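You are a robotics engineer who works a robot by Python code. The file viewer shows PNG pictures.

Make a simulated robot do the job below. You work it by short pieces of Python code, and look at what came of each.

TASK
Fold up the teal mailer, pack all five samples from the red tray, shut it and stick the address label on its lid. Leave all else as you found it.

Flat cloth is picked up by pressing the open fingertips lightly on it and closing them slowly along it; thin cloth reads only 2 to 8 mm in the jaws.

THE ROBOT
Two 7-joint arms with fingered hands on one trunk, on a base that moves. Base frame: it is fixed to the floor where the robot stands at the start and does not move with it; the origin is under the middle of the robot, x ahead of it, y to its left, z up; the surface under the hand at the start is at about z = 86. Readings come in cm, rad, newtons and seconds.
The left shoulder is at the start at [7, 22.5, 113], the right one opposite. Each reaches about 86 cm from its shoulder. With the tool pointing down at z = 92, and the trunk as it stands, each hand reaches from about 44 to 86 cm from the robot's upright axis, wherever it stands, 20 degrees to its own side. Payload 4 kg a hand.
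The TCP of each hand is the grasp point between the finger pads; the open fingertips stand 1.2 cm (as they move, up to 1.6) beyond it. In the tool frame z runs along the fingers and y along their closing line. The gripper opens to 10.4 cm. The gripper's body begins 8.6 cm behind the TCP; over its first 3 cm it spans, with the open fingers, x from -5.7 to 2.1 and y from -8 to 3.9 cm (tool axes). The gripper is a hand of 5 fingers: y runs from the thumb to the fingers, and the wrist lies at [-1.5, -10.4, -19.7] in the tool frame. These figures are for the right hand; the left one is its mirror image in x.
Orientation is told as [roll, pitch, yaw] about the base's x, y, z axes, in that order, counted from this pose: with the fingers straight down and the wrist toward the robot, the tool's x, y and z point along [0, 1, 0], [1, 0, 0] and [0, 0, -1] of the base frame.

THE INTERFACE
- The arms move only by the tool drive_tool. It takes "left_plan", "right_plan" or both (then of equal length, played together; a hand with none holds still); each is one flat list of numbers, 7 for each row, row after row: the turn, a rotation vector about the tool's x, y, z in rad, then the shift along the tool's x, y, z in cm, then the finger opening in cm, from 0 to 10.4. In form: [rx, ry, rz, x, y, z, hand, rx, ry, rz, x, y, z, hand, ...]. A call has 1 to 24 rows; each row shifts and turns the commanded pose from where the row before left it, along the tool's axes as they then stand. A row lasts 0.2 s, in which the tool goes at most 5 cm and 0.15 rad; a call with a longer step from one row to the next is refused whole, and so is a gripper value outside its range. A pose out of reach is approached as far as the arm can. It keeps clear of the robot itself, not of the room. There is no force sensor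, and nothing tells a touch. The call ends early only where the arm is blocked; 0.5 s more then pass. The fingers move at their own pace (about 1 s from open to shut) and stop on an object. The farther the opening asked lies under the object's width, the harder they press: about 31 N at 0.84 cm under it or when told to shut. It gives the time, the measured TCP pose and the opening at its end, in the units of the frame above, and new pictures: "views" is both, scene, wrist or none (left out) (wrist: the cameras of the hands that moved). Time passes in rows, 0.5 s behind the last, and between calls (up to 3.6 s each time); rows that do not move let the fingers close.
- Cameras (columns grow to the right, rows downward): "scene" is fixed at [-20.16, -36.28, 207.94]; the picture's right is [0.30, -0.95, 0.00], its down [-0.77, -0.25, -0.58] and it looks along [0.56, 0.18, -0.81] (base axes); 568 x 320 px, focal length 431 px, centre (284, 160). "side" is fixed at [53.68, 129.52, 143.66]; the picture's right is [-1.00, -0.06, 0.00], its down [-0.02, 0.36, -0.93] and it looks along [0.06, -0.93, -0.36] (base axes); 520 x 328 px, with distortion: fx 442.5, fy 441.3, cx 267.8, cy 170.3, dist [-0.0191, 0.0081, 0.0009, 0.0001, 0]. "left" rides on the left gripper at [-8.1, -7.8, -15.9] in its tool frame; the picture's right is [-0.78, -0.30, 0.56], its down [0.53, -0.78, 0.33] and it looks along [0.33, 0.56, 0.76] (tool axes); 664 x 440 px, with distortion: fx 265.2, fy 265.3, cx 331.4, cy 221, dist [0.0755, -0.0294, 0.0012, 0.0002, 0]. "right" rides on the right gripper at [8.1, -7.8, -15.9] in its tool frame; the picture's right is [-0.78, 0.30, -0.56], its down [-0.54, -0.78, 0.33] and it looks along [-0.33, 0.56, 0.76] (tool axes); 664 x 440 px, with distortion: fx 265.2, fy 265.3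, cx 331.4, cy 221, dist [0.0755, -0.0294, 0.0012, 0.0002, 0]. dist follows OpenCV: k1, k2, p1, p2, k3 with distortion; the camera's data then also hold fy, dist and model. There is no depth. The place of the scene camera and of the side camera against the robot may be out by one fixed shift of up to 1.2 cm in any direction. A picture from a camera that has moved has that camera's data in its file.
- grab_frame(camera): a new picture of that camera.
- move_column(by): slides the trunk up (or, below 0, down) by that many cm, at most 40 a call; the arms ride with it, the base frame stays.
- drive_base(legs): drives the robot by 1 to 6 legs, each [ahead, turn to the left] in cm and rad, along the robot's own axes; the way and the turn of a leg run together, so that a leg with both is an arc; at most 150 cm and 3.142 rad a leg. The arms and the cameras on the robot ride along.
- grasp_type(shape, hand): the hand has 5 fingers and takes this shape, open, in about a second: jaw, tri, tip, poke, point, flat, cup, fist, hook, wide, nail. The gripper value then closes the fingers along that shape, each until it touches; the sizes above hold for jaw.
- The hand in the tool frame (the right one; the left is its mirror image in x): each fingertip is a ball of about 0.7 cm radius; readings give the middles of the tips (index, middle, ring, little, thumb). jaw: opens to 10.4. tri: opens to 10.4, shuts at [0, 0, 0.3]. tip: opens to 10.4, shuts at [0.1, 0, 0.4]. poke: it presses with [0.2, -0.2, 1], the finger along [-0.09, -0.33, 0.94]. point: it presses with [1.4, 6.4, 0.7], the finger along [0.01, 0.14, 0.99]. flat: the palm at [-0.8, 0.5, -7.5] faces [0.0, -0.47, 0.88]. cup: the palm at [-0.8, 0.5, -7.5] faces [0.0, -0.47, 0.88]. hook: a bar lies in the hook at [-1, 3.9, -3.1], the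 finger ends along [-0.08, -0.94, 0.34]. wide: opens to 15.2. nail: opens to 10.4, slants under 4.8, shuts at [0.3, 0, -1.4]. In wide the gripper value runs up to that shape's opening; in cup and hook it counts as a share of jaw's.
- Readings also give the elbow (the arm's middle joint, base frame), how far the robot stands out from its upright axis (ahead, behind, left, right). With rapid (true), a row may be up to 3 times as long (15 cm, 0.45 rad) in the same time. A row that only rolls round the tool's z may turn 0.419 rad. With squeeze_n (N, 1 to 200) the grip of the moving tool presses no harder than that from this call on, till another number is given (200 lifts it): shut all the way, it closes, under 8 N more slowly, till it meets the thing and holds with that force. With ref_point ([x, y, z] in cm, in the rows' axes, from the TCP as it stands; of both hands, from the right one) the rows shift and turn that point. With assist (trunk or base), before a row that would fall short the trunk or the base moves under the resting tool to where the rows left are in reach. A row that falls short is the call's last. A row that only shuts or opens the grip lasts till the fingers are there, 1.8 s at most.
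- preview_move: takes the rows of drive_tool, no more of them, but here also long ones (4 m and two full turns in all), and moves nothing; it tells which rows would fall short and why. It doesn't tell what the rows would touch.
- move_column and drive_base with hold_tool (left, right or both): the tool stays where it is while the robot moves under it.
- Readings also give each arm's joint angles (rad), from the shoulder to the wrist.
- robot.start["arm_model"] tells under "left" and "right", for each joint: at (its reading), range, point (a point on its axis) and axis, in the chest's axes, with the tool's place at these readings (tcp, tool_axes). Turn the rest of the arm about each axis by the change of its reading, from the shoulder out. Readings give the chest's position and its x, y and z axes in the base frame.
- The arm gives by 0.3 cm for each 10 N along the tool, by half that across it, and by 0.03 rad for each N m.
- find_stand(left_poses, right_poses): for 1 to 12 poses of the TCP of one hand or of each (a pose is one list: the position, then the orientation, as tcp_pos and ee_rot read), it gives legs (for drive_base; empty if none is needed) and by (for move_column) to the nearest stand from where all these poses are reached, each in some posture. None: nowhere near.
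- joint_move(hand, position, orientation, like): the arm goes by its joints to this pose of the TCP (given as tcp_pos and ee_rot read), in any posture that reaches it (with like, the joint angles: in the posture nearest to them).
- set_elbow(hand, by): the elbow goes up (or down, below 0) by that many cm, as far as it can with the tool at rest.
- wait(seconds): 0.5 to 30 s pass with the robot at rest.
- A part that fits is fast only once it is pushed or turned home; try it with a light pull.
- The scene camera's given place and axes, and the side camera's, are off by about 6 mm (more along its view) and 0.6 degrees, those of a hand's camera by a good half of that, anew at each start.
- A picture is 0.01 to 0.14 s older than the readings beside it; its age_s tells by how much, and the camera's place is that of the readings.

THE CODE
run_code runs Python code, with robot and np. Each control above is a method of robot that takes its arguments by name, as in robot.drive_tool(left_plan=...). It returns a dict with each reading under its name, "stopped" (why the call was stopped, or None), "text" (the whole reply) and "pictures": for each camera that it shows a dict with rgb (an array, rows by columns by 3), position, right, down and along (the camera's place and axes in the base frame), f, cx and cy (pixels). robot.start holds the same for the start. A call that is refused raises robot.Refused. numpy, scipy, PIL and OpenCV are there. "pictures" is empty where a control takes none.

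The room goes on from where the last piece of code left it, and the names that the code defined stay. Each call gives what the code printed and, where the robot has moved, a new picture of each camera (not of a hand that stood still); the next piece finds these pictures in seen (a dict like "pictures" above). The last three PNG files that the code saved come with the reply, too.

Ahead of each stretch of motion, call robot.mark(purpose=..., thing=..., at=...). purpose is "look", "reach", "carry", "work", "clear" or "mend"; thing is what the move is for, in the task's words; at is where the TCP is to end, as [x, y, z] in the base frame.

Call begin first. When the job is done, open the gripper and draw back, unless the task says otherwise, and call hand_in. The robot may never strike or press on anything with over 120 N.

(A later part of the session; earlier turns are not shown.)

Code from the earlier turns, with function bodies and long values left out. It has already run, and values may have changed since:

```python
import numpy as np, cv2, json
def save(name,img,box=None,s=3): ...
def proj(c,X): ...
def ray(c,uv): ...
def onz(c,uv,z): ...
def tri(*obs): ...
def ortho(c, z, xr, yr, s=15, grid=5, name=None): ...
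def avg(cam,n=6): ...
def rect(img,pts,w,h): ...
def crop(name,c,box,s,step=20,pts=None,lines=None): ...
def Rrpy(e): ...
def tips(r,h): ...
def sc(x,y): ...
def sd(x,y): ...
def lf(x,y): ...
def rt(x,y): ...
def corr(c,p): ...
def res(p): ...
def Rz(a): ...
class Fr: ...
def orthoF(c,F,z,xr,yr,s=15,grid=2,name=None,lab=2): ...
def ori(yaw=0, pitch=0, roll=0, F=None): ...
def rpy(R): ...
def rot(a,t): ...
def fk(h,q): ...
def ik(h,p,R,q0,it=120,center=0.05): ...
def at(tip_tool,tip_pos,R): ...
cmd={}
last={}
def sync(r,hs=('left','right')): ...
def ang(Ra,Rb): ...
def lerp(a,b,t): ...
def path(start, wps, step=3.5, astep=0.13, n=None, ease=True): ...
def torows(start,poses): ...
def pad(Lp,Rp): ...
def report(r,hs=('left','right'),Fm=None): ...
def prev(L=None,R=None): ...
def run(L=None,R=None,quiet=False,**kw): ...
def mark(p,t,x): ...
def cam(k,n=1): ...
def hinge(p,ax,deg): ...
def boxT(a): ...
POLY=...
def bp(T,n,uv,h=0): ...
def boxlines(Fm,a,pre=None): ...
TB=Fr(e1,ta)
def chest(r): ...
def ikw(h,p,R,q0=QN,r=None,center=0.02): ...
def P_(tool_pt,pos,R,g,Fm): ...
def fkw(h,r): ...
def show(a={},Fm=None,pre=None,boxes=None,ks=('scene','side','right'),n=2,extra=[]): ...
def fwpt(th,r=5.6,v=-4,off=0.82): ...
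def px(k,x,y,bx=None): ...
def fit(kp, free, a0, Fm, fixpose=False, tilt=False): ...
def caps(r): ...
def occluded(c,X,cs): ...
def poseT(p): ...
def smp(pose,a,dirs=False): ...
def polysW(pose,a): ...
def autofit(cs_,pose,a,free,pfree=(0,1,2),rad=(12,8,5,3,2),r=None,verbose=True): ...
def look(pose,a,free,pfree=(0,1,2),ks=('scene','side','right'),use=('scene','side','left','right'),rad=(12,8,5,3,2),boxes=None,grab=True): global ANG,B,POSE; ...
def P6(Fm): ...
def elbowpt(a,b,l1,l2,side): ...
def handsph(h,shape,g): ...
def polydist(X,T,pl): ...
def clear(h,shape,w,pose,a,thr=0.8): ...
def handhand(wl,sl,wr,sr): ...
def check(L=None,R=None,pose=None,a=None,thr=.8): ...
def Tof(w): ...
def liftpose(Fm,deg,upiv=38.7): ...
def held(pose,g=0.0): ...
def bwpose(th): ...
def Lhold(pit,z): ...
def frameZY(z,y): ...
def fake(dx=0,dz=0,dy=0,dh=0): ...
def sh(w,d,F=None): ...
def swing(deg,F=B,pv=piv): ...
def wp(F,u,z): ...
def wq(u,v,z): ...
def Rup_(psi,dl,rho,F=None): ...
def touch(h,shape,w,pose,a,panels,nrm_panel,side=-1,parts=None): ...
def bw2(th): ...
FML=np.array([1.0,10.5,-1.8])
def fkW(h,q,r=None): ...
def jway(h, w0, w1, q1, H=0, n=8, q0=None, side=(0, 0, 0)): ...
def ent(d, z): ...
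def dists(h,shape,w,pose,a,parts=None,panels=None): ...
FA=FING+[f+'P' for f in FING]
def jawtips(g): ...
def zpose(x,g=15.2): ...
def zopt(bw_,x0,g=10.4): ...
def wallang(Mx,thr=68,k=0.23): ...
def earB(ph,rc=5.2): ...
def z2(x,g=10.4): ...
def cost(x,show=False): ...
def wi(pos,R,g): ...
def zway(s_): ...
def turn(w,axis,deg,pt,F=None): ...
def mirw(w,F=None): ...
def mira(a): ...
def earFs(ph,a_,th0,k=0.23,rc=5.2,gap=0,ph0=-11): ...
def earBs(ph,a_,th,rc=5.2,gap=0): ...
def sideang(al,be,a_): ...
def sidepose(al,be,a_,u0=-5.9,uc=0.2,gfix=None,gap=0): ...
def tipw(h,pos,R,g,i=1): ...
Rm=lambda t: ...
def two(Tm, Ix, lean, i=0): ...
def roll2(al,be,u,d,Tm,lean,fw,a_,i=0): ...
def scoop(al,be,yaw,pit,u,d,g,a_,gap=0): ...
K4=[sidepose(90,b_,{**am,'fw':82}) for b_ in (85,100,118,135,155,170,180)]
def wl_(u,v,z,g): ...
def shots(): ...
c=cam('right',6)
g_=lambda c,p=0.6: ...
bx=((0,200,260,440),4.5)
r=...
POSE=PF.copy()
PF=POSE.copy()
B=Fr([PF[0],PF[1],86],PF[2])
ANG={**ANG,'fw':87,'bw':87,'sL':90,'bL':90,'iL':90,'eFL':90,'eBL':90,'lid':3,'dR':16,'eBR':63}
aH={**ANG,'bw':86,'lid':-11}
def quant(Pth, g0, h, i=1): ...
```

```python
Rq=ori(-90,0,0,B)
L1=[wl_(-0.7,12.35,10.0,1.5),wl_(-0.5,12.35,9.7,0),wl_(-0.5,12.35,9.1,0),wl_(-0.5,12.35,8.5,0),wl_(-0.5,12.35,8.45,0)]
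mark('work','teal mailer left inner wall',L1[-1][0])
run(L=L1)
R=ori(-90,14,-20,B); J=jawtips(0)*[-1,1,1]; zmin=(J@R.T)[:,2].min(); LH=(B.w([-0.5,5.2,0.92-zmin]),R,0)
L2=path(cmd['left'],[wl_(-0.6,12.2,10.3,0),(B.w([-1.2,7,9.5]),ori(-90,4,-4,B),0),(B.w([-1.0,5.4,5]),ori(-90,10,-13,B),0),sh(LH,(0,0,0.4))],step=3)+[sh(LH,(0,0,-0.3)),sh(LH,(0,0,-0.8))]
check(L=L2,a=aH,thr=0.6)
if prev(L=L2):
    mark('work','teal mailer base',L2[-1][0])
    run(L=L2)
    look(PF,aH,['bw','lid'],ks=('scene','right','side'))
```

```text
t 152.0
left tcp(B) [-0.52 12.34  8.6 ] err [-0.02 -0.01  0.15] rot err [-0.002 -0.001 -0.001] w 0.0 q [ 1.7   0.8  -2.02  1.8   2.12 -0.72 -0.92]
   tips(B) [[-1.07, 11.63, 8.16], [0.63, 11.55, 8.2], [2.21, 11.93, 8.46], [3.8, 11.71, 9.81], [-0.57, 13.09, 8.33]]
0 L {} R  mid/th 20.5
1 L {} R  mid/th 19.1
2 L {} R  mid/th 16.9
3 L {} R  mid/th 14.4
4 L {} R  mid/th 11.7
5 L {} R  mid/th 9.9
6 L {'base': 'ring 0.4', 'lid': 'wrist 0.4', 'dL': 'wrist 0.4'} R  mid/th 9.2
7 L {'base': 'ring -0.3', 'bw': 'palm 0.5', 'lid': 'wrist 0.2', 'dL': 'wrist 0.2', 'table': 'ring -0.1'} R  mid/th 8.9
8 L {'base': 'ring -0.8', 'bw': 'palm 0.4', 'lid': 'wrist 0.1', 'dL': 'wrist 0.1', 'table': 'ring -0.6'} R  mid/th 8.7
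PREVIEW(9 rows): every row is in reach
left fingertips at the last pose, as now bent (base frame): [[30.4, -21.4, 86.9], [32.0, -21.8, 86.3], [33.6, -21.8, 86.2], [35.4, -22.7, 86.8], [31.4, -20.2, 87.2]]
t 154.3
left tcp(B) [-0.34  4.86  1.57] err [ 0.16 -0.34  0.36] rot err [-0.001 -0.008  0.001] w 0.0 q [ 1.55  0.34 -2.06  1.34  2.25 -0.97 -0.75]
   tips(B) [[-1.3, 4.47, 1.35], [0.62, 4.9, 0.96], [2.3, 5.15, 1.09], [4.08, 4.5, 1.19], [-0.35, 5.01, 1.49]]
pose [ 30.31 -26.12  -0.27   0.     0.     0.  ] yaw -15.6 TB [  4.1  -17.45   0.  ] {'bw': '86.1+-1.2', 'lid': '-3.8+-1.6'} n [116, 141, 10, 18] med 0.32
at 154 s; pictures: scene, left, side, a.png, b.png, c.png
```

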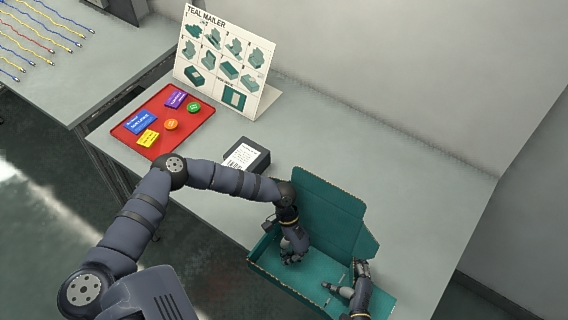

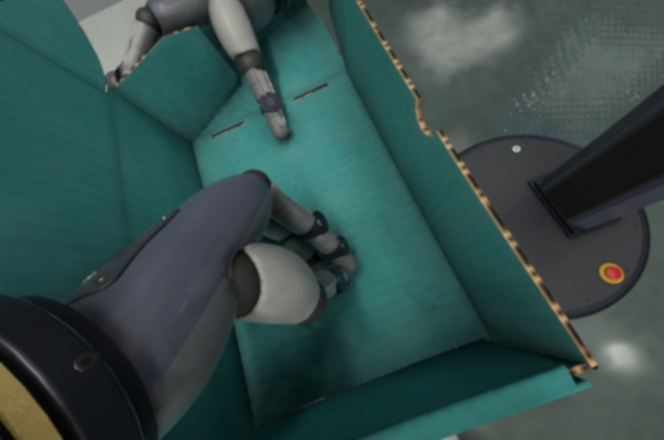

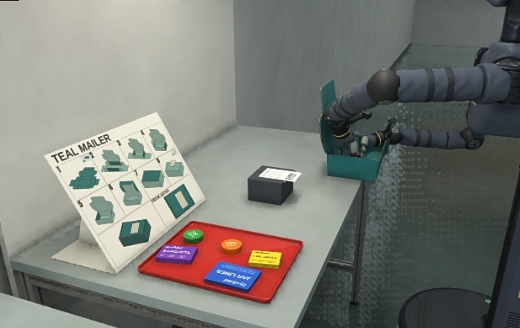

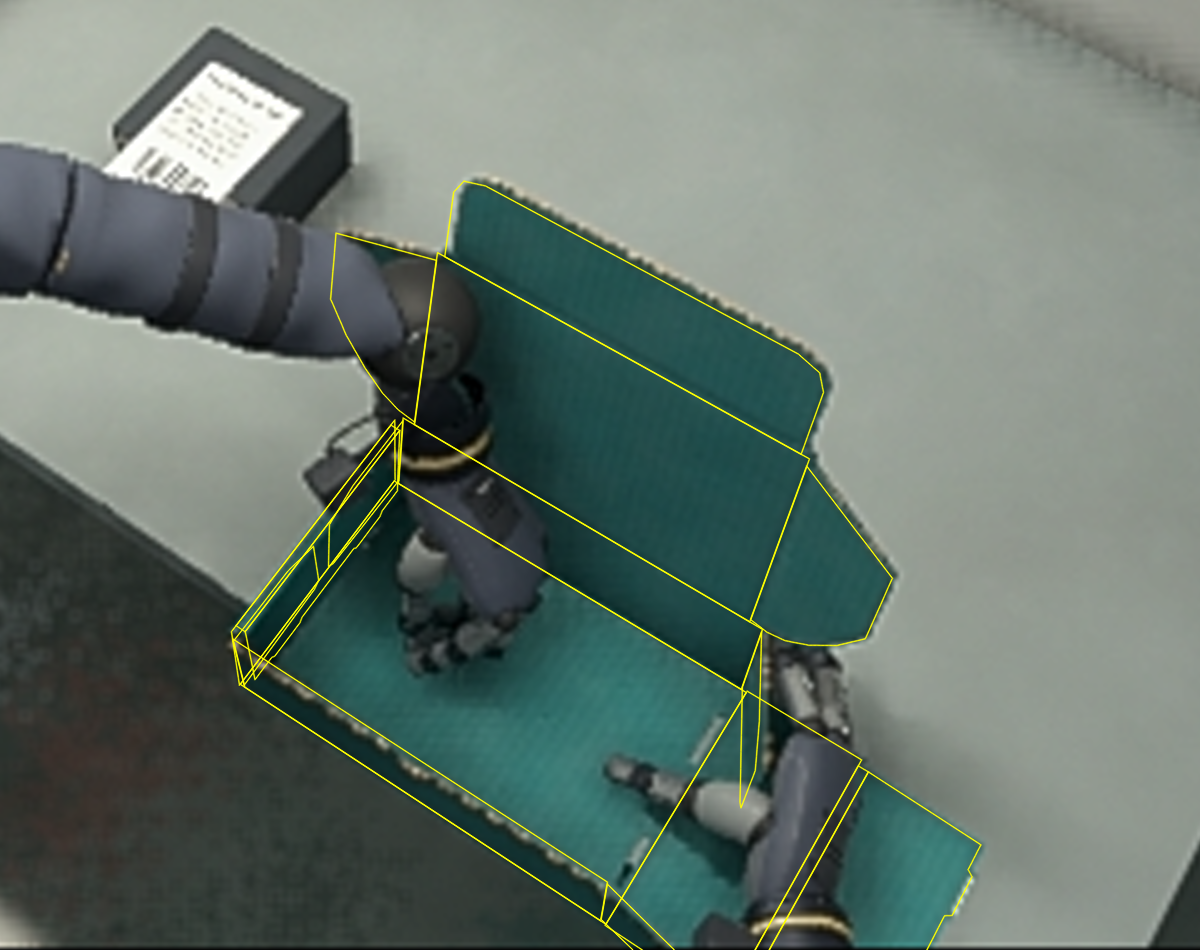

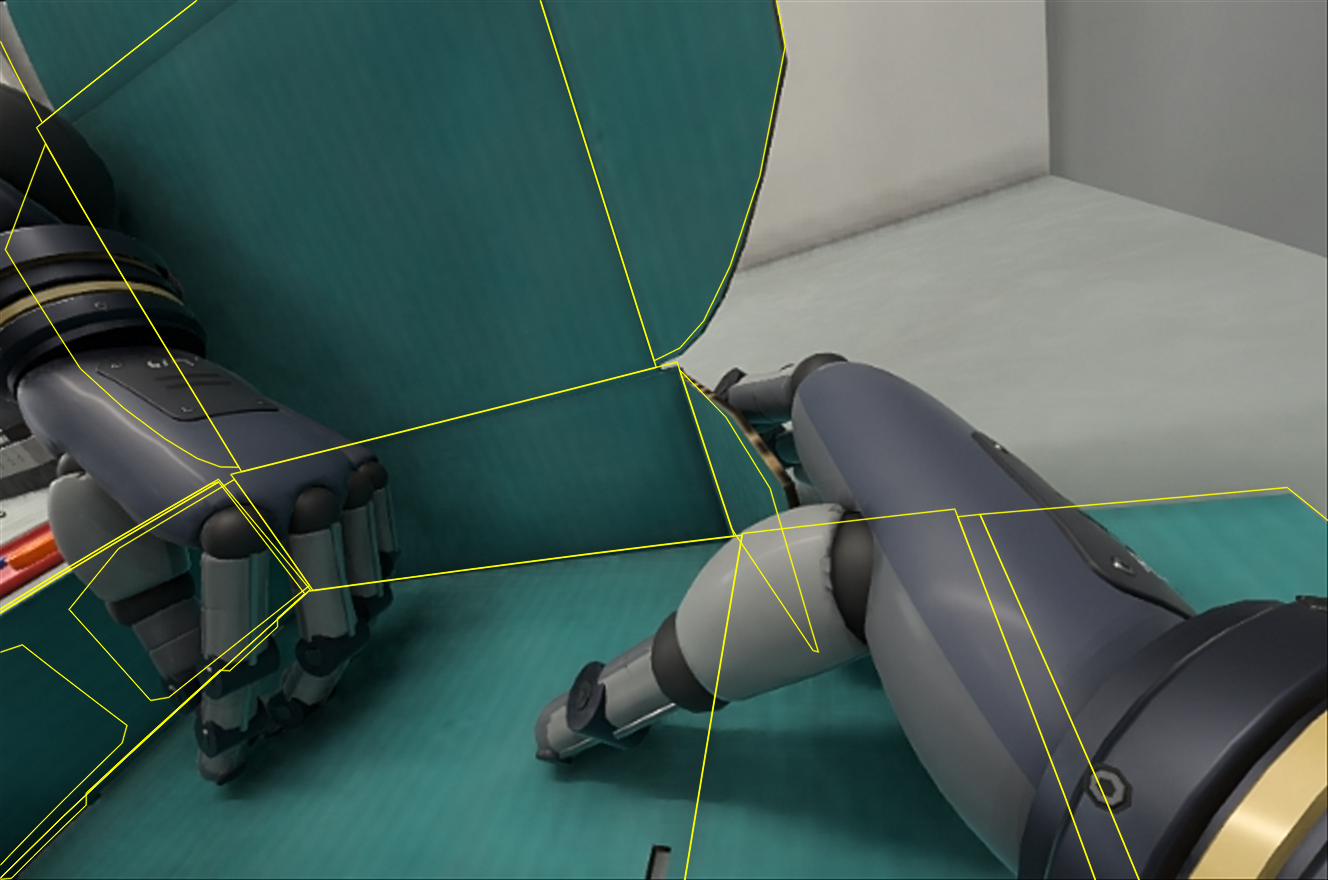

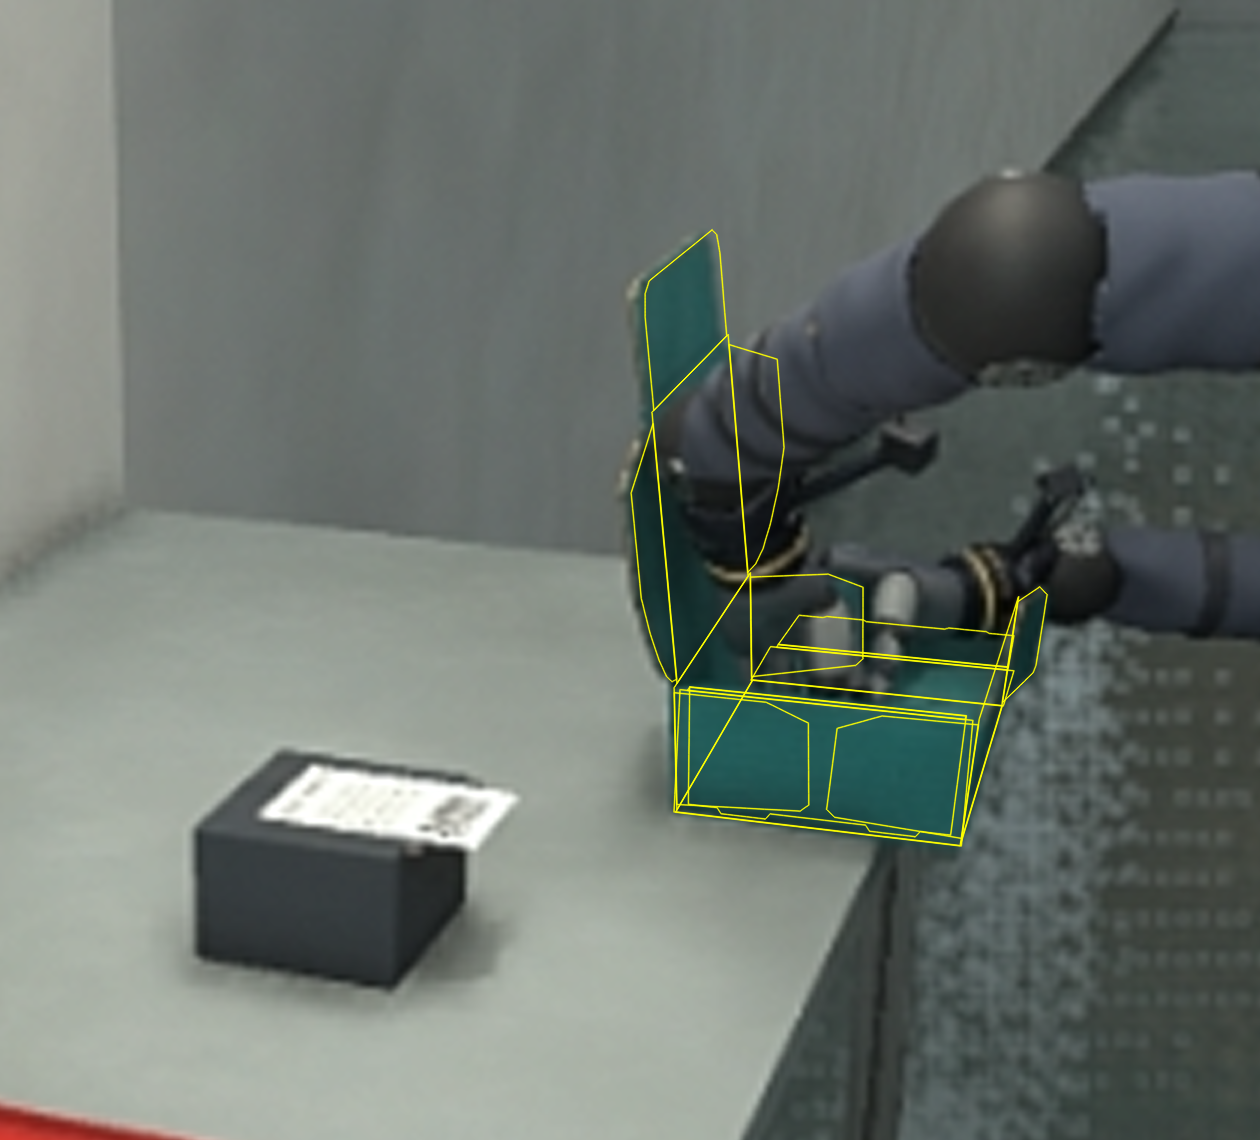

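```python
LH2=sh(turn(cmd['left'],(0,1,0),6.5,(1.6,5,0.9)),(-0.5,0,-0.15))
aH={**ANG,'bw':85.5,'lid':-11.5}
Lp=path(cmd['left'],[LH2],n=3)
Rb=Rup_(110,3,88)
def wi(pos,R,g,i=0): return P_(jawtips(g)[i],pos,R,g,B)
W=[wi((11.0,-10.8,5.4),Rup_(115,8,92),10.4),wi((11.0,-15,5.4),Rb,10.4),wi((10.6,-18.2,5.3),Rb,7.5),wi((10.3,-17.8,5.2),Rb,4.5),wi((10.1,-12,5.1),Rb,4.5),wi((9.9,-7.8,5.0),Rb,4.2)]
R1=quant(path(cmd['right'],W,step=2.6),10.4,'right',0)
wcl=wi((9.45,-7.8,5.0),Rb,1.25); R1+=[wi((9.7,-7.8,5.0),Rb,2.6),wcl,wcl]
def earFs(ph,a_,th,rc=5.2,gap=0):
    I=lambda xs,ys: float(np.interp(ph,xs,ys))
    a={**a_,'fw':th,'eFR':ph}; T=boxT(a); g=4.5
    R=Rup_(128,I([-11,40,90,140,170],[14,16,8,-8,-20]),94)
    w=P_(jawtips(g)[4],bp(T,'eFR',(-8.17-I([-11,60,140],[4.6,4.2,4.0]),-12.3-rc),-.87),R,g,B)
    w,b=touch('right','jaw',w,PF,a,['eFR'],'eFR',parts=['th']); return sh(w,gap*T['eFR'][:3,2]*-1),a,b
a82={**aH,'eBR':82}
wf=earFs(-11,a82,87,gap=0.9)[0]
R2=quant(path(wcl,[wi((10.0,-9.5,5.1),Rb,4.5),wi((10.2,-16.5,5.6),Rb,4.5),sh(wi((4,-21.5,6.5),lerp(wcl,wf,0.5)[1],4.5),(0,0,0)),sh(wf,(0.3,-4.8,1.0)),wf],step=3.4,astep=0.14),1.25,'right',0)
for nm,Rp,a in (('R1',R1,aH),('R2',R2,a82)):
    for i,w in enumerate(Rp): print(nm,i,'g%.1f'%w[2],B.l(w[0]+jawtips(w[2])@w[1].T)[[0,4]].round(1).tolist(),clear('right','jaw',w,PF,a,0.6),handhand(LH2,'jaw',w,'jaw'))
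for ph in (-11,35,90,120,150,170):
    w,a,b=earFs(ph,a82,87); print(ph,b,B.l(w[0]+jawtips(w[2])@w[1].T)[[0,4]].round(1).tolist(),clear('right','jaw',w,PF,a,0.8),handhand(LH2,'jaw',w,'jaw'))
R3=path(wf,[earFs(p,a82,87)[0] for p in (-11,10,35,60,80,100,120,140,157,171)],step=2.0)
prev(R=R1+R2+R3)
```

```text
R1 0 g10.4 [[10.9, -10.7, 4.1], [-0.1, -9.0, -0.1]] {'base': 'th -0.7', 'bw': 'idx 0.4', 'eBR': 'idx 0.4', 'sR': 'lit 0.3', 'bR': 'palm 0.4', 'iR': 'palm 0.3', 'table': 'th -0.8'} mid/th 8.4
R1 1 g10.4 [[11.0, -10.8, 4.8], [-0.5, -9.3, 1.9]] {} mid/th 8.4
R1 2 g10.4 [[11.0, -11.0, 5.4], [-0.7, -9.9, 3.8]] {} mid/th 9.1
R1 3 g10.4 [[11.0, -13.2, 5.4], [-0.8, -12.6, 4.5]] {} midP/th 11.8
R1 4 g10.0 [[10.9, -15.5, 5.4], [-0.5, -15.2, 5.1]] {} midP/th 14.4
R1 5 g7.9 [[10.7, -17.8, 5.3], [1.3, -17.6, 4.9]] {} midP/th 16.6
R1 6 g5.6 [[10.4, -17.9, 5.2], [3.3, -17.9, 4.8]] {} midP/th 16.9
R1 7 g4.5 [[10.3, -16.4, 5.2], [4.2, -16.5, 4.7]] {'table': 'lit 0.5'} palm/th 15.5
R1 8 g4.5 [[10.2, -14.0, 5.1], [4.2, -14.0, 4.7]] {'eBR': 'th -0.9', 'table': 'lit 0.5'} midP/th 13.1
R1 9 g4.5 [[10.1, -11.5, 5.1], [4.1, -11.5, 4.7]] {'eBR': 'th -1.0', 'table': 'lit 0.5'} midP/th 10.6
R1 10 g4.5 [[10.0, -9.0, 5.0], [4.0, -9.0, 4.6]] {'eBR': 'thB -0.5', 'table': 'lit 0.4'} midP/th 8.2
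R1 11 g4.5 [[9.9, -7.8, 5.0], [3.9, -7.8, 4.6]] {'bw': 'idx 0.6', 'eBR': 'thB -0.3', 'dR': 'palm 0.6', 'table': 'lit 0.4'} midP/th 6.9
R1 12 g2.6 [[9.7, -7.8, 5.0], [5.6, -7.9, 4.5]] {'bw': 'idx 0.4', 'eBR': 'thB -0.8', 'table': 'lit 0.3'} ringP/th 7.4
R1 13 g1.2 [[9.4, -7.8, 5.0], [6.7, -8.0, 4.5]] {'bw': 'idx 0.1', 'eBR': 'thB -0.9', 'table': 'lit 0.3'} palm/th 7.6
R1 14 g1.2 [[9.4, -7.8, 5.0], [6.7, -8.0, 4.5]] {'bw': 'idx 0.1', 'eBR': 'thB -0.9', 'table': 'lit 0.3'} palm/th 7.6
R2 0 g2.5 [[9.7, -8.4, 5.0], [5.7, -8.5, 4.6]] {'bw': 'idx 0.3', 'eBR': 'thB -1.1', 'table': 'lit 0.4'} ringP/th 8.0
R2 1 g4.5 [[10.0, -10.1, 5.1], [4.0, -10.1, 4.7]] {'eBR': 'th -0.7', 'table': 'lit 0.5'} midP/th 9.2
R2 2 g4.5 [[10.1, -13.4, 5.4], [4.1, -13.4, 5.0]] {'eBR': 'th -0.4'} palm/th 12.5
R2 3 g4.5 [[10.0, -16.6, 5.6], [4.0, -16.6, 5.2]] {} palm/th 15.6
R2 4 g4.5 [[7.4, -18.8, 6.0], [1.4, -18.6, 5.3]] {} midP/th 17.6
R2 5 g4.5 [[4.8, -20.9, 6.4], [-1.2, -20.5, 5.4]] {} midP/th 19.7
R2 6 g4.5 [[1.6, -21.8, 6.7], [-4.3, -21.3, 5.5]] {} palm/idx 20.7
R2 7 g4.5 [[-1.7, -22.2, 7.0], [-7.5, -21.6, 5.5]] {} palm/idx 21.4
R2 8 g4.5 [[-5.1, -22.5, 7.3], [-10.8, -21.9, 5.6]] {} palm/idx 22.5
R2 9 g4.5 [[-5.3, -19.4, 6.6], [-11.1, -18.7, 4.9]] {'eFR': 'th 0.5'} palm/idx 19.6
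R2 10 g4.5 [[-5.4, -17.8, 6.3], [-11.2, -17.1, 4.6]] {} idxP/idx 18.1
-11 (0.04, 'eFR', 'th', [-12.8, -17.5]) [[-4.6, -17.9, 6.3], [-10.3, -17.2, 4.6]] {'eFR': 'th 0.0'} palm/idx 18.0
35 (0.03, 'eFR', 'th', [-12.5, -17.5]) [[-0.5, -17.9, 6.4], [-6.2, -17.1, 4.6]] {'eFR': 'th 0.0'} palm/idx 17.1
90 (-0.01, 'eFR', 'th', [-12.3, -17.5]) [[2.7, -13.4, 5.9], [-3.2, -13.2, 4.5]] {'eBR': 'idx -0.6', 'eFR': 'th -0.0'} palm/idx 12.4
120 (-0.02, 'eFR', 'th', [-12.2, -17.5]) [[2.5, -9.9, 5.2], [-3.5, -10.4, 4.4]] {'eBR': 'mid -0.8', 'eFR': 'th 0.0'} midP/idx 8.9
150 (-0.03, 'eFR', 'th', [-12.2, -17.5]) [[0.8, -6.8, 4.4], [-5.1, -8.2, 4.3]] {'base': 'lit 0.7', 'eBR': 'midP -0.8', 'eFR': 'th 0.0'} midP/idx 5.9
170 (-0.04, 'eFR', 'th', [-12.2, -17.5]) [[-1.0, -5.3, 3.8], [-6.7, -7.3, 4.2]] {'base': 'lit 0.1', 'fw': 'thB 0.7', 'eBR': 'ringP -1.1', 'eFR': 'th -0.0', 'table': 'lit 0.3'} mid/idx 4.8
PREVIEW(37 rows): every row is in reach
right fingertips at the last pose, as now bent (base frame): [[30.7, -31.0, 89.5], [30.6, -31.8, 88.0], [30.4, -33.2, 86.9], [30.2, -35.6, 86.9], [19.1, -30.8, 91.5]]
at 154 s; pictures: scene, side
```

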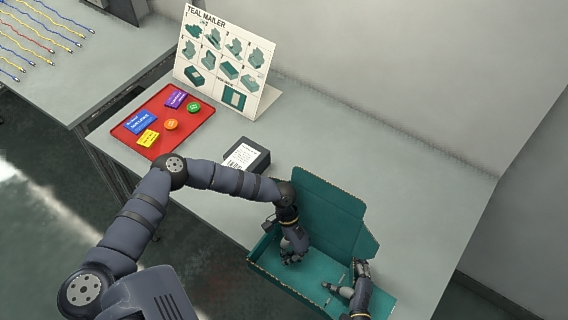

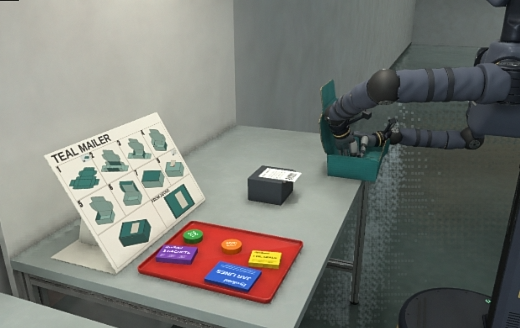

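```python
W=[wi((11.0,-10.8,5.4),Rup_(115,8,92),10.4),wi((11.0,-15,5.5),Rb,10.4),wi((10.6,-18.2,5.5),Rb,7.5),wi((10.3,-17.8,5.45),Rb,4.5),wi((10.1,-12,5.4),Rb,4.5),wi((9.9,-8.0,5.3),Rb,4.2)]
R1=quant(path(cmd['right'],W,step=2.6),10.4,'right',0)
wcl=wi((9.45,-8.0,5.3),Rb,1.25); R1+=[wi((9.7,-8.0,5.3),Rb,2.6),wcl,wcl]
def earFs(ph,a_,th,rc=5.0,gap=0):
    I=lambda xs,ys: float(np.interp(ph,xs,ys))
    a={**a_,'fw':th,'eFR':ph}; T=boxT(a); g=1.25
    R=Rup_(128,I([-11,40,90,140,170],[-20,-12,-4,-12,-22]),94)
    w=P_((0,0,0.3),bp(T,'eFR',(-8.17-I([-11,60,140],[4.6,4.6,4.8]),-12.3-I([-11,90,170],[4.6,4.6,5.2])),-1.5),R,g,B)
    w,b=touch('right','jaw',w,PF,a,['eFR'],'eFR',parts=FA+['th']); return sh(w,gap*T['eFR'][:3,2]*-1),a,b
wf=earFs(-11,a82,87,gap=0.8)[0]
R2=path(wcl,[wi((9.8,-12,5.5),Rb,1.25),wi((9.0,-18.5,6.0),Rb,1.25),wi((2,-22,7.0),lerp(wcl,wf,0.5)[1],1.25),sh(wf,(0.0,-4.8,1.3)),wf],step=3.8,astep=0.14)
for i,w in enumerate(R2): print(i,B.l(w[0]+jawtips(w[2])@w[1].T)[[0,4]].round(1).tolist(),clear('right','jaw',w,PF,a82,0.8))
q=last['r']['right_joint angles']
for ph in (-11,10,35,60,90,120,150,171):
    w,a,b=earFs(ph,a82,87); q=ikw('right',w[0],w[1],q0=q)[0]; print(ph,b,B.l(w[0]+jawtips(w[2])@w[1].T)[[0,4]].round(1).tolist(),clear('right','jaw',w,PF,a,0.8),q.round(1))
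R3=path(wf,[earFs(p,a82,87)[0] for p in (-11,10,35,60,80,100,120,140,157,171)],step=2.0)
prev(R=R1+R2+R3)
```

```text
0 [[9.6, -9.9, 5.4], [6.9, -10.0, 4.9]] {'bw': 'idx 0.3', 'eBR': 'th -0.8', 'table': 'lit 0.7'}
1 [[9.6, -13.6, 5.6], [6.8, -13.8, 5.1]] {'eBR': 'th 0.4'}
2 [[9.1, -17.3, 5.9], [6.4, -17.5, 5.4]] {}
3 [[6.7, -19.6, 6.3], [4.0, -20.0, 5.9]] {}
4 [[3.4, -21.3, 6.8], [0.7, -21.9, 6.5]] {}
5 [[-0.2, -21.7, 6.9], [-2.9, -22.4, 6.6]] {}
6 [[-3.9, -21.1, 6.6], [-6.6, -22.0, 6.4]] {}
7 [[-7.7, -20.5, 6.4], [-10.3, -21.5, 6.2]] {}
8 [[-11.4, -20.0, 6.1], [-14.0, -21.0, 6.0]] {'eFR': 'idx 0.4'}
9 [[-15.2, -19.4, 5.9], [-17.7, -20.6, 5.8]] {}
10 [[-15.9, -16.3, 5.0], [-18.4, -17.5, 5.0]] {'eFR': 'midP 0.7'}
11 [[-15.9, -14.5, 4.5], [-18.4, -15.7, 4.5]] {}
-11 (5.67, 'eFR', 'ringP', [-12.6, -20.0]) [[-15.1, -14.7, 4.6], [-17.6, -15.8, 4.5]] {'eFR': 'ringP 0.0'} [-0.4  0.9 -0.   2.2  1.5 -0.8  0.4]
10 (4.39, 'eFR', 'mid', [-13.5, -20.3]) [[-12.2, -17.1, 4.8], [-14.7, -18.2, 4.6]] {'eFR': 'mid -0.0'} [-0.4  0.9  0.   2.2  1.6 -0.8  0.3]
35 (1.59, 'eFR', 'idx', [-14.5, -19.7]) [[-7.0, -17.2, 5.1], [-9.7, -18.1, 4.9]] {'eFR': 'idx -0.0'} [-0.2  0.9 -0.1  2.1  1.5 -0.8  0.3]
60 (0.5, 'eFR', 'idx', [-13.1, -17.8]) [[-4.1, -15.7, 5.3], [-6.8, -16.5, 4.9]] {'eFR': 'idx 0.0'} [-0.1  0.9 -0.2  2.   1.4 -0.8  0.4]
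90 (-0.19, 'eFR', 'idx', [-13.2, -18.3]) [[-2.5, -13.1, 5.5], [-5.2, -13.7, 5.0]] {'eFR': 'idx -0.0'} [-0.1  0.8 -0.3  2.1  1.2 -0.7  0.6]
120 (-0.13, 'eFR', 'th', [-13.0, -15.9]) [[-2.3, -10.5, 5.5], [-4.9, -11.3, 5.2]] {'eBR': 'mid -0.5', 'eFR': 'th 0.0'} [ 0.1  0.8 -0.4  2.   1.2 -0.7  0.6]
150 (0.34, 'eFR', 'th', [-13.2, -16.4]) [[-3.0, -8.1, 5.4], [-5.7, -9.2, 5.3]] {'eBR': 'ringP -0.9', 'eFR': 'th -0.0'} [ 0.2  0.8 -0.5  2.   1.3 -0.8  0.7]
171 (0.54, 'eFR', 'th', [-13.3, -16.9]) [[-4.4, -6.7, 5.3], [-6.9, -7.9, 5.3]] {'fw': 'th 0.6', 'eBR': 'ringP 0.1', 'eFR': 'th 0.0'} [ 0.3  0.8 -0.6  2.   1.4 -0.9  0.6]
PREVIEW(40 rows): every row is in reach
right fingertips at the last pose, as now bent (base frame): [[28.8, -31.3, 90.7], [28.6, -32.2, 89.2], [28.5, -33.5, 88.1], [28.4, -36.0, 88.1], [17.2, -31.5, 92.9]]
at 154 s; pictures: scene, side
```

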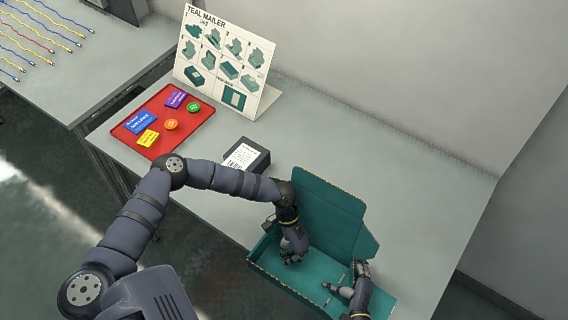

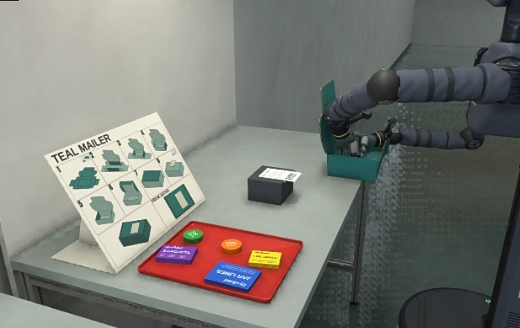

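```python
import inspect
for k in ['scene','side','left','right']:
    r_=robot.grab_frame(camera=k)
    seen[k]=r_['pictures'][k]
from PIL import Image
def up(k,s=2):
    im=Image.fromarray(np.asarray(seen[k]['rgb']).astype(np.uint8))
    return im.resize((int(im.width*s),int(im.height*s)),Image.LANCZOS)
up('scene',2).save('a.png'); up('left',1.5).save('b.png'); up('right',1.5).save('c.png')
np.set_printoptions(precision=2,suppress=True)
def show(Pth,h='right'):
    for w in Pth:
        p,R,g=w
        print(B.inv(p) if hasattr(B,'inv') else p, g)
print([x for x in dir(B) if not x.startswith('_')])
print(type(R1[0]), R1[0])
print(cmd)
```

```text
['R', 'a', 'l', 'o', 'w']
<class 'tuple'> (array([ 32.77, -37.46,  87.91]), array([[-0.05,  0.85,  0.52],
       [ 0.53, -0.42,  0.74],
       [ 0.85,  0.31, -0.43]]), 10.4)
{'left': (array([ 31.2 , -20.96,  87.21]), array([[ 0.93, -0.26, -0.27],
       [-0.17, -0.93,  0.31],
       [-0.33, -0.24, -0.91]]), 0), 'right': (array([ 32.87, -37.39,  87.25]), array([[-0.08,  0.83,  0.56],
       [ 0.56, -0.43,  0.71],
       [ 0.83,  0.37, -0.43]]), 10.4)}
at 154 s; pictures: a.png, b.png, c.png
```

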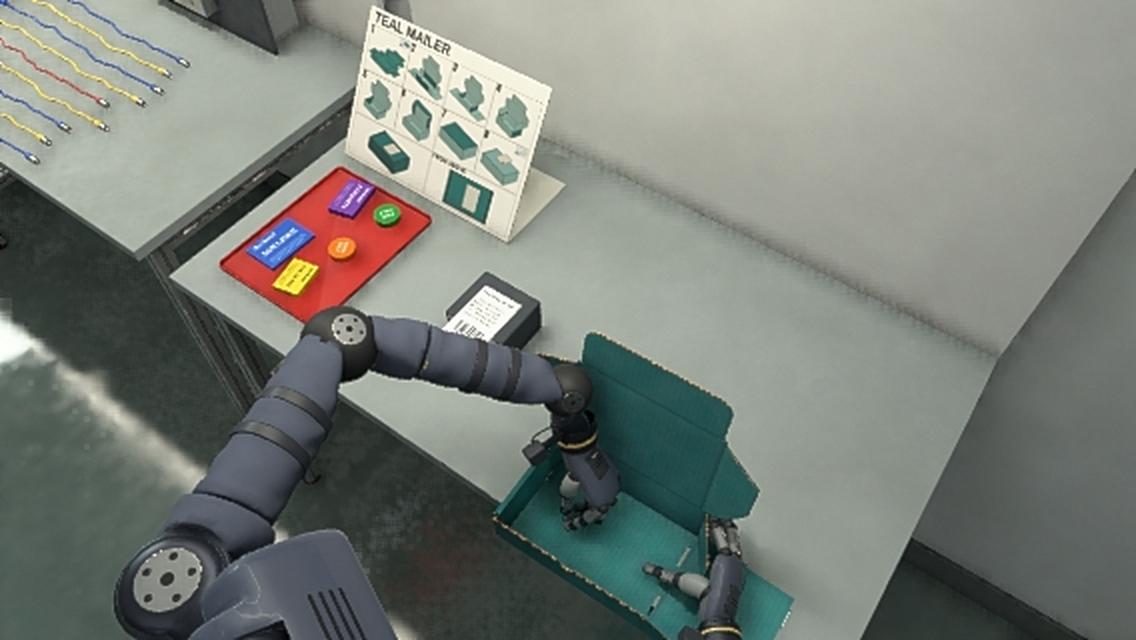

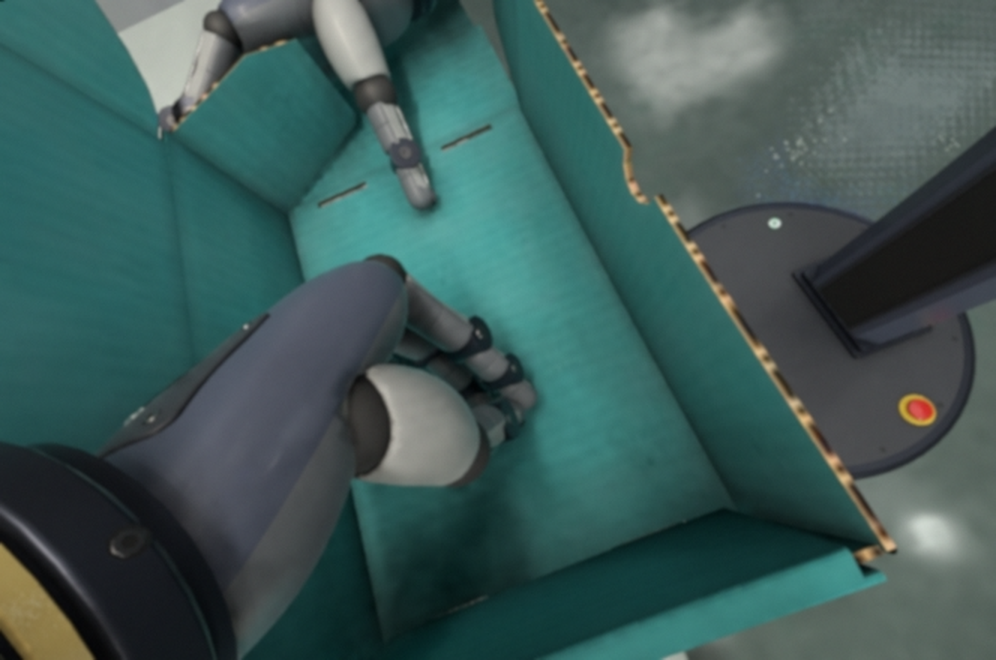

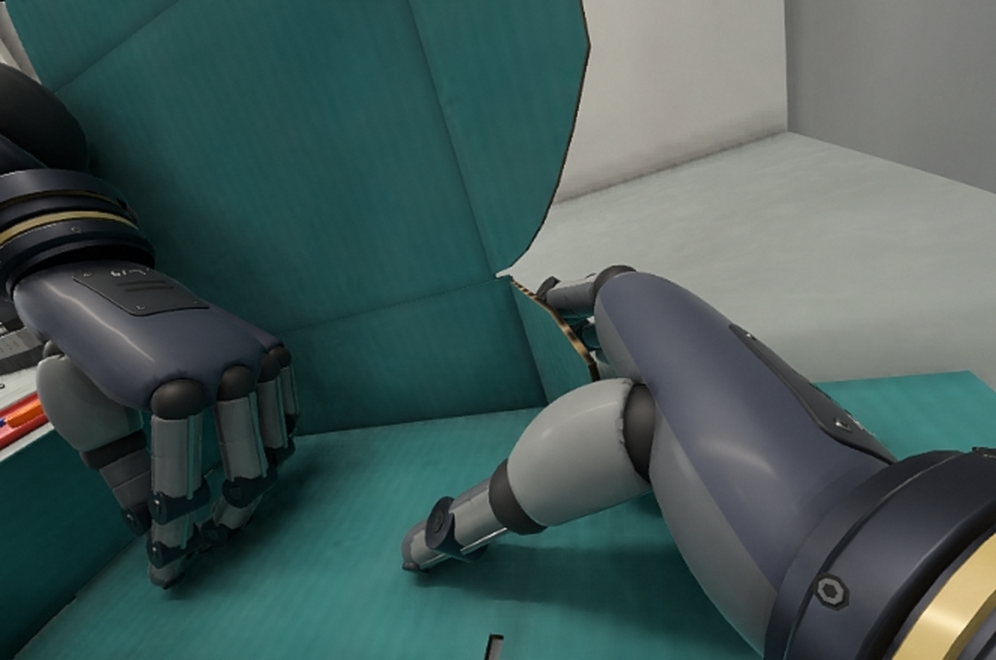

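```python
def show(Pth,h='right'):
    for w in Pth:
        p,R,g=w
        t=[B.l(tipw(h,p,R,g,i)) for i in (1,4)] if False else None
        print(B.l(p), 'z',(B.R.T@R[:,2]), 'y',(B.R.T@R[:,1]), round(float(g),2))
print('Lp'); show(Lp,'left')
print('R1'); show(R1)
print('R2'); show(R2)
print('R3'); show(R3)
print(jawtips(10.4)); print(jawtips(4.5)); print(jawtips(0))
print(FML if not hasattr(FML,'shape') else FML.shape)
print(POLY.keys())
print(last.keys())
```

```text
Lp
[-0.64  5.21  1.24] z [-0.37  0.23 -0.9 ] y [-0.01 -0.97 -0.24] 0.0
[-0.87  5.21  1.28] z [-0.42  0.23 -0.88] y [-0.02 -0.97 -0.24] 0.0
[-0.98  5.21  1.3 ] z [-0.44  0.23 -0.87] y [-0.03 -0.97 -0.24] 0.0
R1
[  5.41 -10.27   1.91] z [ 0.31  0.85 -0.43] y [ 0.93 -0.18  0.31] 10.4
[  5.26 -10.46   3.23] z [ 0.23  0.88 -0.43] y [ 0.97 -0.15  0.2 ] 10.4
[  5.11 -10.81   4.48] z [ 0.15  0.9  -0.41] y [ 0.99 -0.12  0.09] 10.4
[  5.08 -13.24   4.85] z [ 0.09  0.92 -0.38] y [ 1.   -0.08  0.03] 10.4
[  5.01 -15.64   5.16] z [ 0.04  0.94 -0.34] y [ 1.   -0.05 -0.02] 10.4
[  5.93 -17.98   5.14] z [ 0.04  0.94 -0.34] y [ 1.   -0.05 -0.02] 7.99
[  6.82 -18.34   5.09] z [ 0.04  0.94 -0.34] y [ 1.   -0.05 -0.02] 5.69
[  7.26 -17.     5.05] z [ 0.04  0.94 -0.34] y [ 1.   -0.05 -0.02] 4.5
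[  7.17 -14.54   5.03] z [ 0.04  0.94 -0.34] y [ 1.   -0.05 -0.02] 4.5
[  7.08 -12.09   5.01] z [ 0.04  0.94 -0.34] y [ 1.   -0.05 -0.02] 4.5
[ 6.96 -9.63  4.94] z [ 0.04  0.94 -0.34] y [ 1.   -0.05 -0.02] 4.5
[ 6.9  -8.41  4.91] z [ 0.04  0.94 -0.34] y [ 1.   -0.05 -0.02] 4.5
[ 7.65 -8.45  4.9 ] z [ 0.04  0.94 -0.34] y [ 1.   -0.05 -0.02] 2.6
[ 8.07 -8.49  4.89] z [ 0.04  0.94 -0.34] y [ 1.   -0.05 -0.02] 1.25
[ 8.07 -8.49  4.89] z [ 0.04  0.94 -0.34] y [ 1.   -0.05 -0.02] 1.25
R2
[  8.24 -10.36   4.98] z [ 0.04  0.94 -0.34] y [ 1.   -0.05 -0.02] 1.25
[  8.22 -14.1    5.21] z [ 0.04  0.94 -0.34] y [ 1.   -0.05 -0.02] 1.25
[  7.76 -17.83   5.5 ] z [ 0.04  0.94 -0.34] y [ 1.   -0.05 -0.02] 1.25
[  5.37 -20.22   5.97] z [-0.02  0.92 -0.39] y [ 1.    0.01 -0.03] 1.25
[  2.1  -22.01   6.52] z [-0.1   0.88 -0.46] y [ 0.99  0.08 -0.06] 1.25
[ -1.43 -22.47   6.63] z [-0.16  0.85 -0.5 ] y [ 0.99  0.14 -0.08] 1.25
[ -5.16 -21.96   6.42] z [-0.19  0.83 -0.53] y [ 0.98  0.17 -0.09] 1.25
[ -8.89 -21.44   6.21] z [-0.23  0.8  -0.55] y [ 0.97  0.2  -0.11] 1.25
[-12.61 -20.92   6.  ] z [-0.26  0.78 -0.57] y [ 0.96  0.23 -0.12] 1.25
[-16.34 -20.41   5.8 ] z [-0.29  0.75 -0.6 ] y [ 0.95  0.26 -0.14] 1.25
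[-17.01 -17.33   4.95] z [-0.3   0.74 -0.6 ] y [ 0.95  0.27 -0.14] 1.25
[-17.01 -15.52   4.46] z [-0.3   0.74 -0.6 ] y [ 0.95  0.27 -0.14] 1.25
R3
[-16.11 -15.77   4.51] z [-0.3   0.74 -0.6 ] y [ 0.95  0.27 -0.14] 1.25
[-14.64 -16.99   4.58] z [-0.27  0.75 -0.61] y [ 0.96  0.25 -0.13] 1.25
[-13.12 -18.08   4.67] z [-0.24  0.76 -0.61] y [ 0.97  0.22 -0.11] 1.25
[-11.21 -18.07   4.77] z [-0.22  0.76 -0.61] y [ 0.97  0.2  -0.09] 1.25
[ -9.3  -18.07   4.87] z [-0.19  0.77 -0.61] y [ 0.98  0.19 -0.08] 1.25
[ -7.49 -17.67   4.96] z [-0.16  0.77 -0.62] y [ 0.99  0.16 -0.06] 1.25
[ -5.81 -16.78   5.05] z [-0.12  0.78 -0.62] y [ 0.99  0.13 -0.03] 1.25
[ -4.53 -15.4    5.16] z [-0.07  0.78 -0.62] y [ 1.    0.09 -0.  ] 1.25
[ -3.83 -13.66   5.24] z [-0.05  0.78 -0.62] y [1.   0.08 0.01] 1.25
[ -3.55 -11.78   5.31] z [-0.09  0.78 -0.62] y [ 0.99  0.11 -0.01] 1.25
[-3.84 -9.91  5.35] z [-0.16  0.77 -0.62] y [ 0.99  0.16 -0.06] 1.25
[-4.81 -8.36  5.3 ] z [-0.28  0.75 -0.6 ] y [ 0.96  0.25 -0.13] 1.25
[-5.5  -7.7   5.26] z [-0.33  0.73 -0.6 ] y [ 0.94  0.3  -0.17] 1.25
[[ 0.6   5.92  0.37]
 [-1.1   5.92  0.4 ]
 [-2.72  5.99  0.  ]
 [-4.25  5.82 -1.82]
 [ 0.   -5.97  0.27]]
[[ 0.6   2.97  0.37]
 [-1.1   2.97  0.4 ]
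 [-2.72  3.04  0.  ]
 [-4.25  3.22 -1.47]
 [ 0.   -3.02  0.27]]
[[ 0.6   0.72  0.37]
 [-1.1   0.72  0.4 ]
 [-2.72  0.79  0.  ]
 [-4.25  0.97 -1.2 ]
 [ 0.   -0.77  0.27]]
(3,)
dict_keys(['base', 'fw', 'bw', 'lid', 'tuck', 'eBL', 'eFL', 'sL', 'bL', 'iL', 'dL', 'eBR', 'eFR', 'sR', 'bR', 'iR', 'dR'])
dict_keys(['r', 'scene', 'side', 'right', 'left', 'mid'])
at 154 s; pictures: none, as the robot has not moved
```

```python
def earFt(ph,a_,th,gap=0,rr=4.2,rc=5.2,dz=0):
    I=lambda xs,ys: float(np.interp(ph,xs,ys))
    a={**a_,'fw':th,'eFR':ph}; T=boxT(a); g=4.5
    R=Rup_(128,I([-11,40,90,140,170],[14,16,8,-8,-20]),94)
    w=P_(jawtips(g)[4],bp(T,'eFR',(-8.17-rr-dz,-12.3-rc),-.85),R,g,B)
    w,b=touch('right','jaw',w,PF,a,['eFR'],'eFR',parts=['th']); return sh(w,gap*T['eFR'][:3,2]*-1),a,b
for ph in [-11,15,40,65,90,115,140,155,170]:
    w,a,b=earFt(ph,a82,87,dz=float(np.interp(ph,[90,170],[0,.6])))
    q,e,m,el=ikw('right',w[0],w[1],q0=np.array(last['r']['right_joint angles']))
    print(ph,B.l(w[0]),'th',B.l(w[0]+w[1]@jawtips(4.5)[4]),'mid',B.l(w[0]+w[1]@jawtips(4.5)[1]),b,clear('right','jaw',w,PF,a,.8),handhand(LH2,'jaw',w,'jaw'),np.round(e,2),np.round(m,2))
```

```text
-11 [ -7.46 -18.01   5.05] th [-10.27 -17.23   4.24] mid [ -4.44 -18.95   4.59] (0.06, 'eFR', 'th', [-12.4, -17.5]) {'eFR': 'th 0.0'} idxP/idx 18.0 0.0 0.29
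15 [ -5.12 -18.38   5.2 ] th [ -7.91 -17.56   4.36] mid [ -2.11 -19.36   4.78] (0.05, 'eFR', 'th', [-12.4, -17.5]) {'eFR': 'th -0.0'} palm/idx 17.8 0.0 0.34
40 [ -2.96 -17.72   5.34] th [ -5.73 -16.86   4.47] mid [  0.04 -18.74   4.95] (0.04, 'eFR', 'th', [-12.4, -17.5]) {'eFR': 'th -0.0'} palm/idx 16.8 0.0 0.38
65 [ -1.2  -16.     5.31] th [ -4.05 -15.3    4.56] mid [  1.83 -16.85   4.79] (0.03, 'eFR', 'th', [-12.4, -17.5]) {'eFR': 'th 0.0'} palm/idx 14.8 0.0 0.42
90 [ -0.28 -13.7    5.23] th [ -3.2  -13.16   4.61] mid [  2.77 -14.39   4.59] (0.01, 'eFR', 'th', [-12.4, -17.5]) {'eBR': 'idx -0.6', 'eFR': 'th -0.0'} palm/idx 12.3 0.0 0.45
115 [ -0.33 -11.09   5.16] th [ -3.33 -10.87   4.79] mid [  2.71 -11.45   4.26] (-0.0, 'eFR', 'th', [-12.6, -17.5]) {'eBR': 'mid -0.8', 'eFR': 'th 0.0'} midP/idx 9.5 0.0 0.49
140 [-1.4  -8.74  5.03] th [-4.43 -8.86  4.92] mid [ 1.57 -8.78  3.87] (-0.01, 'eFR', 'th', [-12.7, -17.5]) {'eBR': 'midP -1.0', 'eFR': 'th 0.0'} midP/idx 6.8 0.0 0.52
155 [-2.45 -7.57  4.9 ] th [-5.46 -7.94  4.98] mid [ 0.43 -7.38  3.55] (-0.01, 'eFR', 'th', [-12.9, -17.5]) {'eBR': 'lit -0.8', 'eFR': 'th 0.0'} midP/idx 5.6 0.0 0.55
170 [-3.75 -6.71  4.75] th [-6.7  -7.32  5.02] mid [-0.98 -6.29  3.22] (-0.02, 'eFR', 'th', [-13.0, -17.5]) {'eBR': 'ringP -1.0', 'eFR': 'th -0.0'} idxP/idx 4.8 0.0 0.57
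at 154 s; pictures: none, as the robot has not moved
```

```python
phs=[-11,15,40,65,90,115,140,155,171]
EF=[earFt(ph,a82,87,dz=float(np.interp(ph,[90,170],[0,.6]))) for ph in phs]
e0=EF[0][0]; print(B.R.T@e0[1])
wE=R1[-1]; Rb=wE[1]
mid_=lerp(wE,e0,.6)[1]
R2=path(wE,[(B.w([7.1,-10.2,4.95]),Rb,4.5),(B.w([6.9,-15.5,5.1]),Rb,4.5),(B.w([5.0,-19.0,5.3]),Rb,4.5),(B.w([-1.5,-22.0,5.6]),mid_,4.5),(B.w([-7.6,-22.9,5.5]),e0[1],4.5),(B.w([-8.6,-21,5.3]),e0[1],4.5),sh(e0,[-.7,0,0])],step=4,ease=False)
R3=path(R2[-1],[e[0] for e in EF],step=2.2,ease=False)
R2=quant(R2,1.25,'right'); 
check(R=R2,a=a82)
show(R2)
eE=R3[-1]
w0,a0_,b0=scoop(0,0,42,-72,-6.65,3.2,10.4,{**a82,'eFR':82},gap=0)
print('scoop0',B.l(w0[0]),b0,clear('right','jaw',w0,PF,a0_,1.5), B.l(w0[0]+jawtips(10.4)@w0[1].T))
```

```text
[[-0.05  0.96  0.28]
 [ 0.62 -0.19  0.76]
 [ 0.79  0.22 -0.58]]
0 L  R {'bw': 'idx 0.5', 'eBR': 'th -0.8', 'table': 'lit 0.7'} midP/th 8.6
1 L  R {'bw': 'idx 0.6', 'eBR': 'th -0.6', 'table': 'lit 0.8'} midP/th 11.1
2 L  R {} midP/th 14.7
3 L  R {} midP/th 17.7
4 L  R {} midP/th 19.3
5 L  R {} palm/idx 20.9
6 L  R {} palm/idx 21.8
7 L  R {'eFR': 'th 0.7'} palm/idx 21.5
8 L  R {'eFR': 'th 0.7'} palm/idx 18.1
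[ 7.38 -9.71  4.93] z [ 0.04  0.94 -0.34] y [ 1.   -0.05 -0.02] 3.57
[  7.02 -12.41   5.01] z [ 0.04  0.94 -0.34] y [ 1.   -0.05 -0.02] 4.5
[  6.61 -16.04   5.13] z [ 0.04  0.94 -0.34] y [ 1.   -0.05 -0.02] 4.5
[  4.71 -19.13   5.31] z [ 0.05  0.94 -0.35] y [ 1.   -0.05 -0.01] 4.5
[  1.5  -20.61   5.46] z [ 0.12  0.9  -0.43] y [ 0.99 -0.1   0.05] 4.5
[ -1.73 -22.03   5.6 ] z [ 0.19  0.85 -0.5 ] y [ 0.98 -0.15  0.12] 4.5
[ -5.4  -22.58   5.54] z [ 0.25  0.8  -0.55] y [ 0.97 -0.18  0.18] 4.5
[ -8.29 -21.6    5.36] z [ 0.28  0.76 -0.58] y [ 0.96 -0.19  0.22] 4.5
[ -8.16 -18.01   5.05] z [ 0.28  0.76 -0.58] y [ 0.96 -0.19  0.22] 4.5
scoop0 [ -9.03 -24.71  -7.17] (0.95, 'iR', 'ring', [-8.1, -27.6]) {'iR': 'ring -0.0', 'table': 'ring 0.3'} [[ -7.81 -22.81  -1.65]
 [ -6.65 -24.05  -1.66]
 [ -5.83 -25.49  -1.47]
 [ -6.14 -27.83  -1.07]
 [-10.21 -25.77 -12.93]]
at 154 s; pictures: none, as the robot has not moved
```

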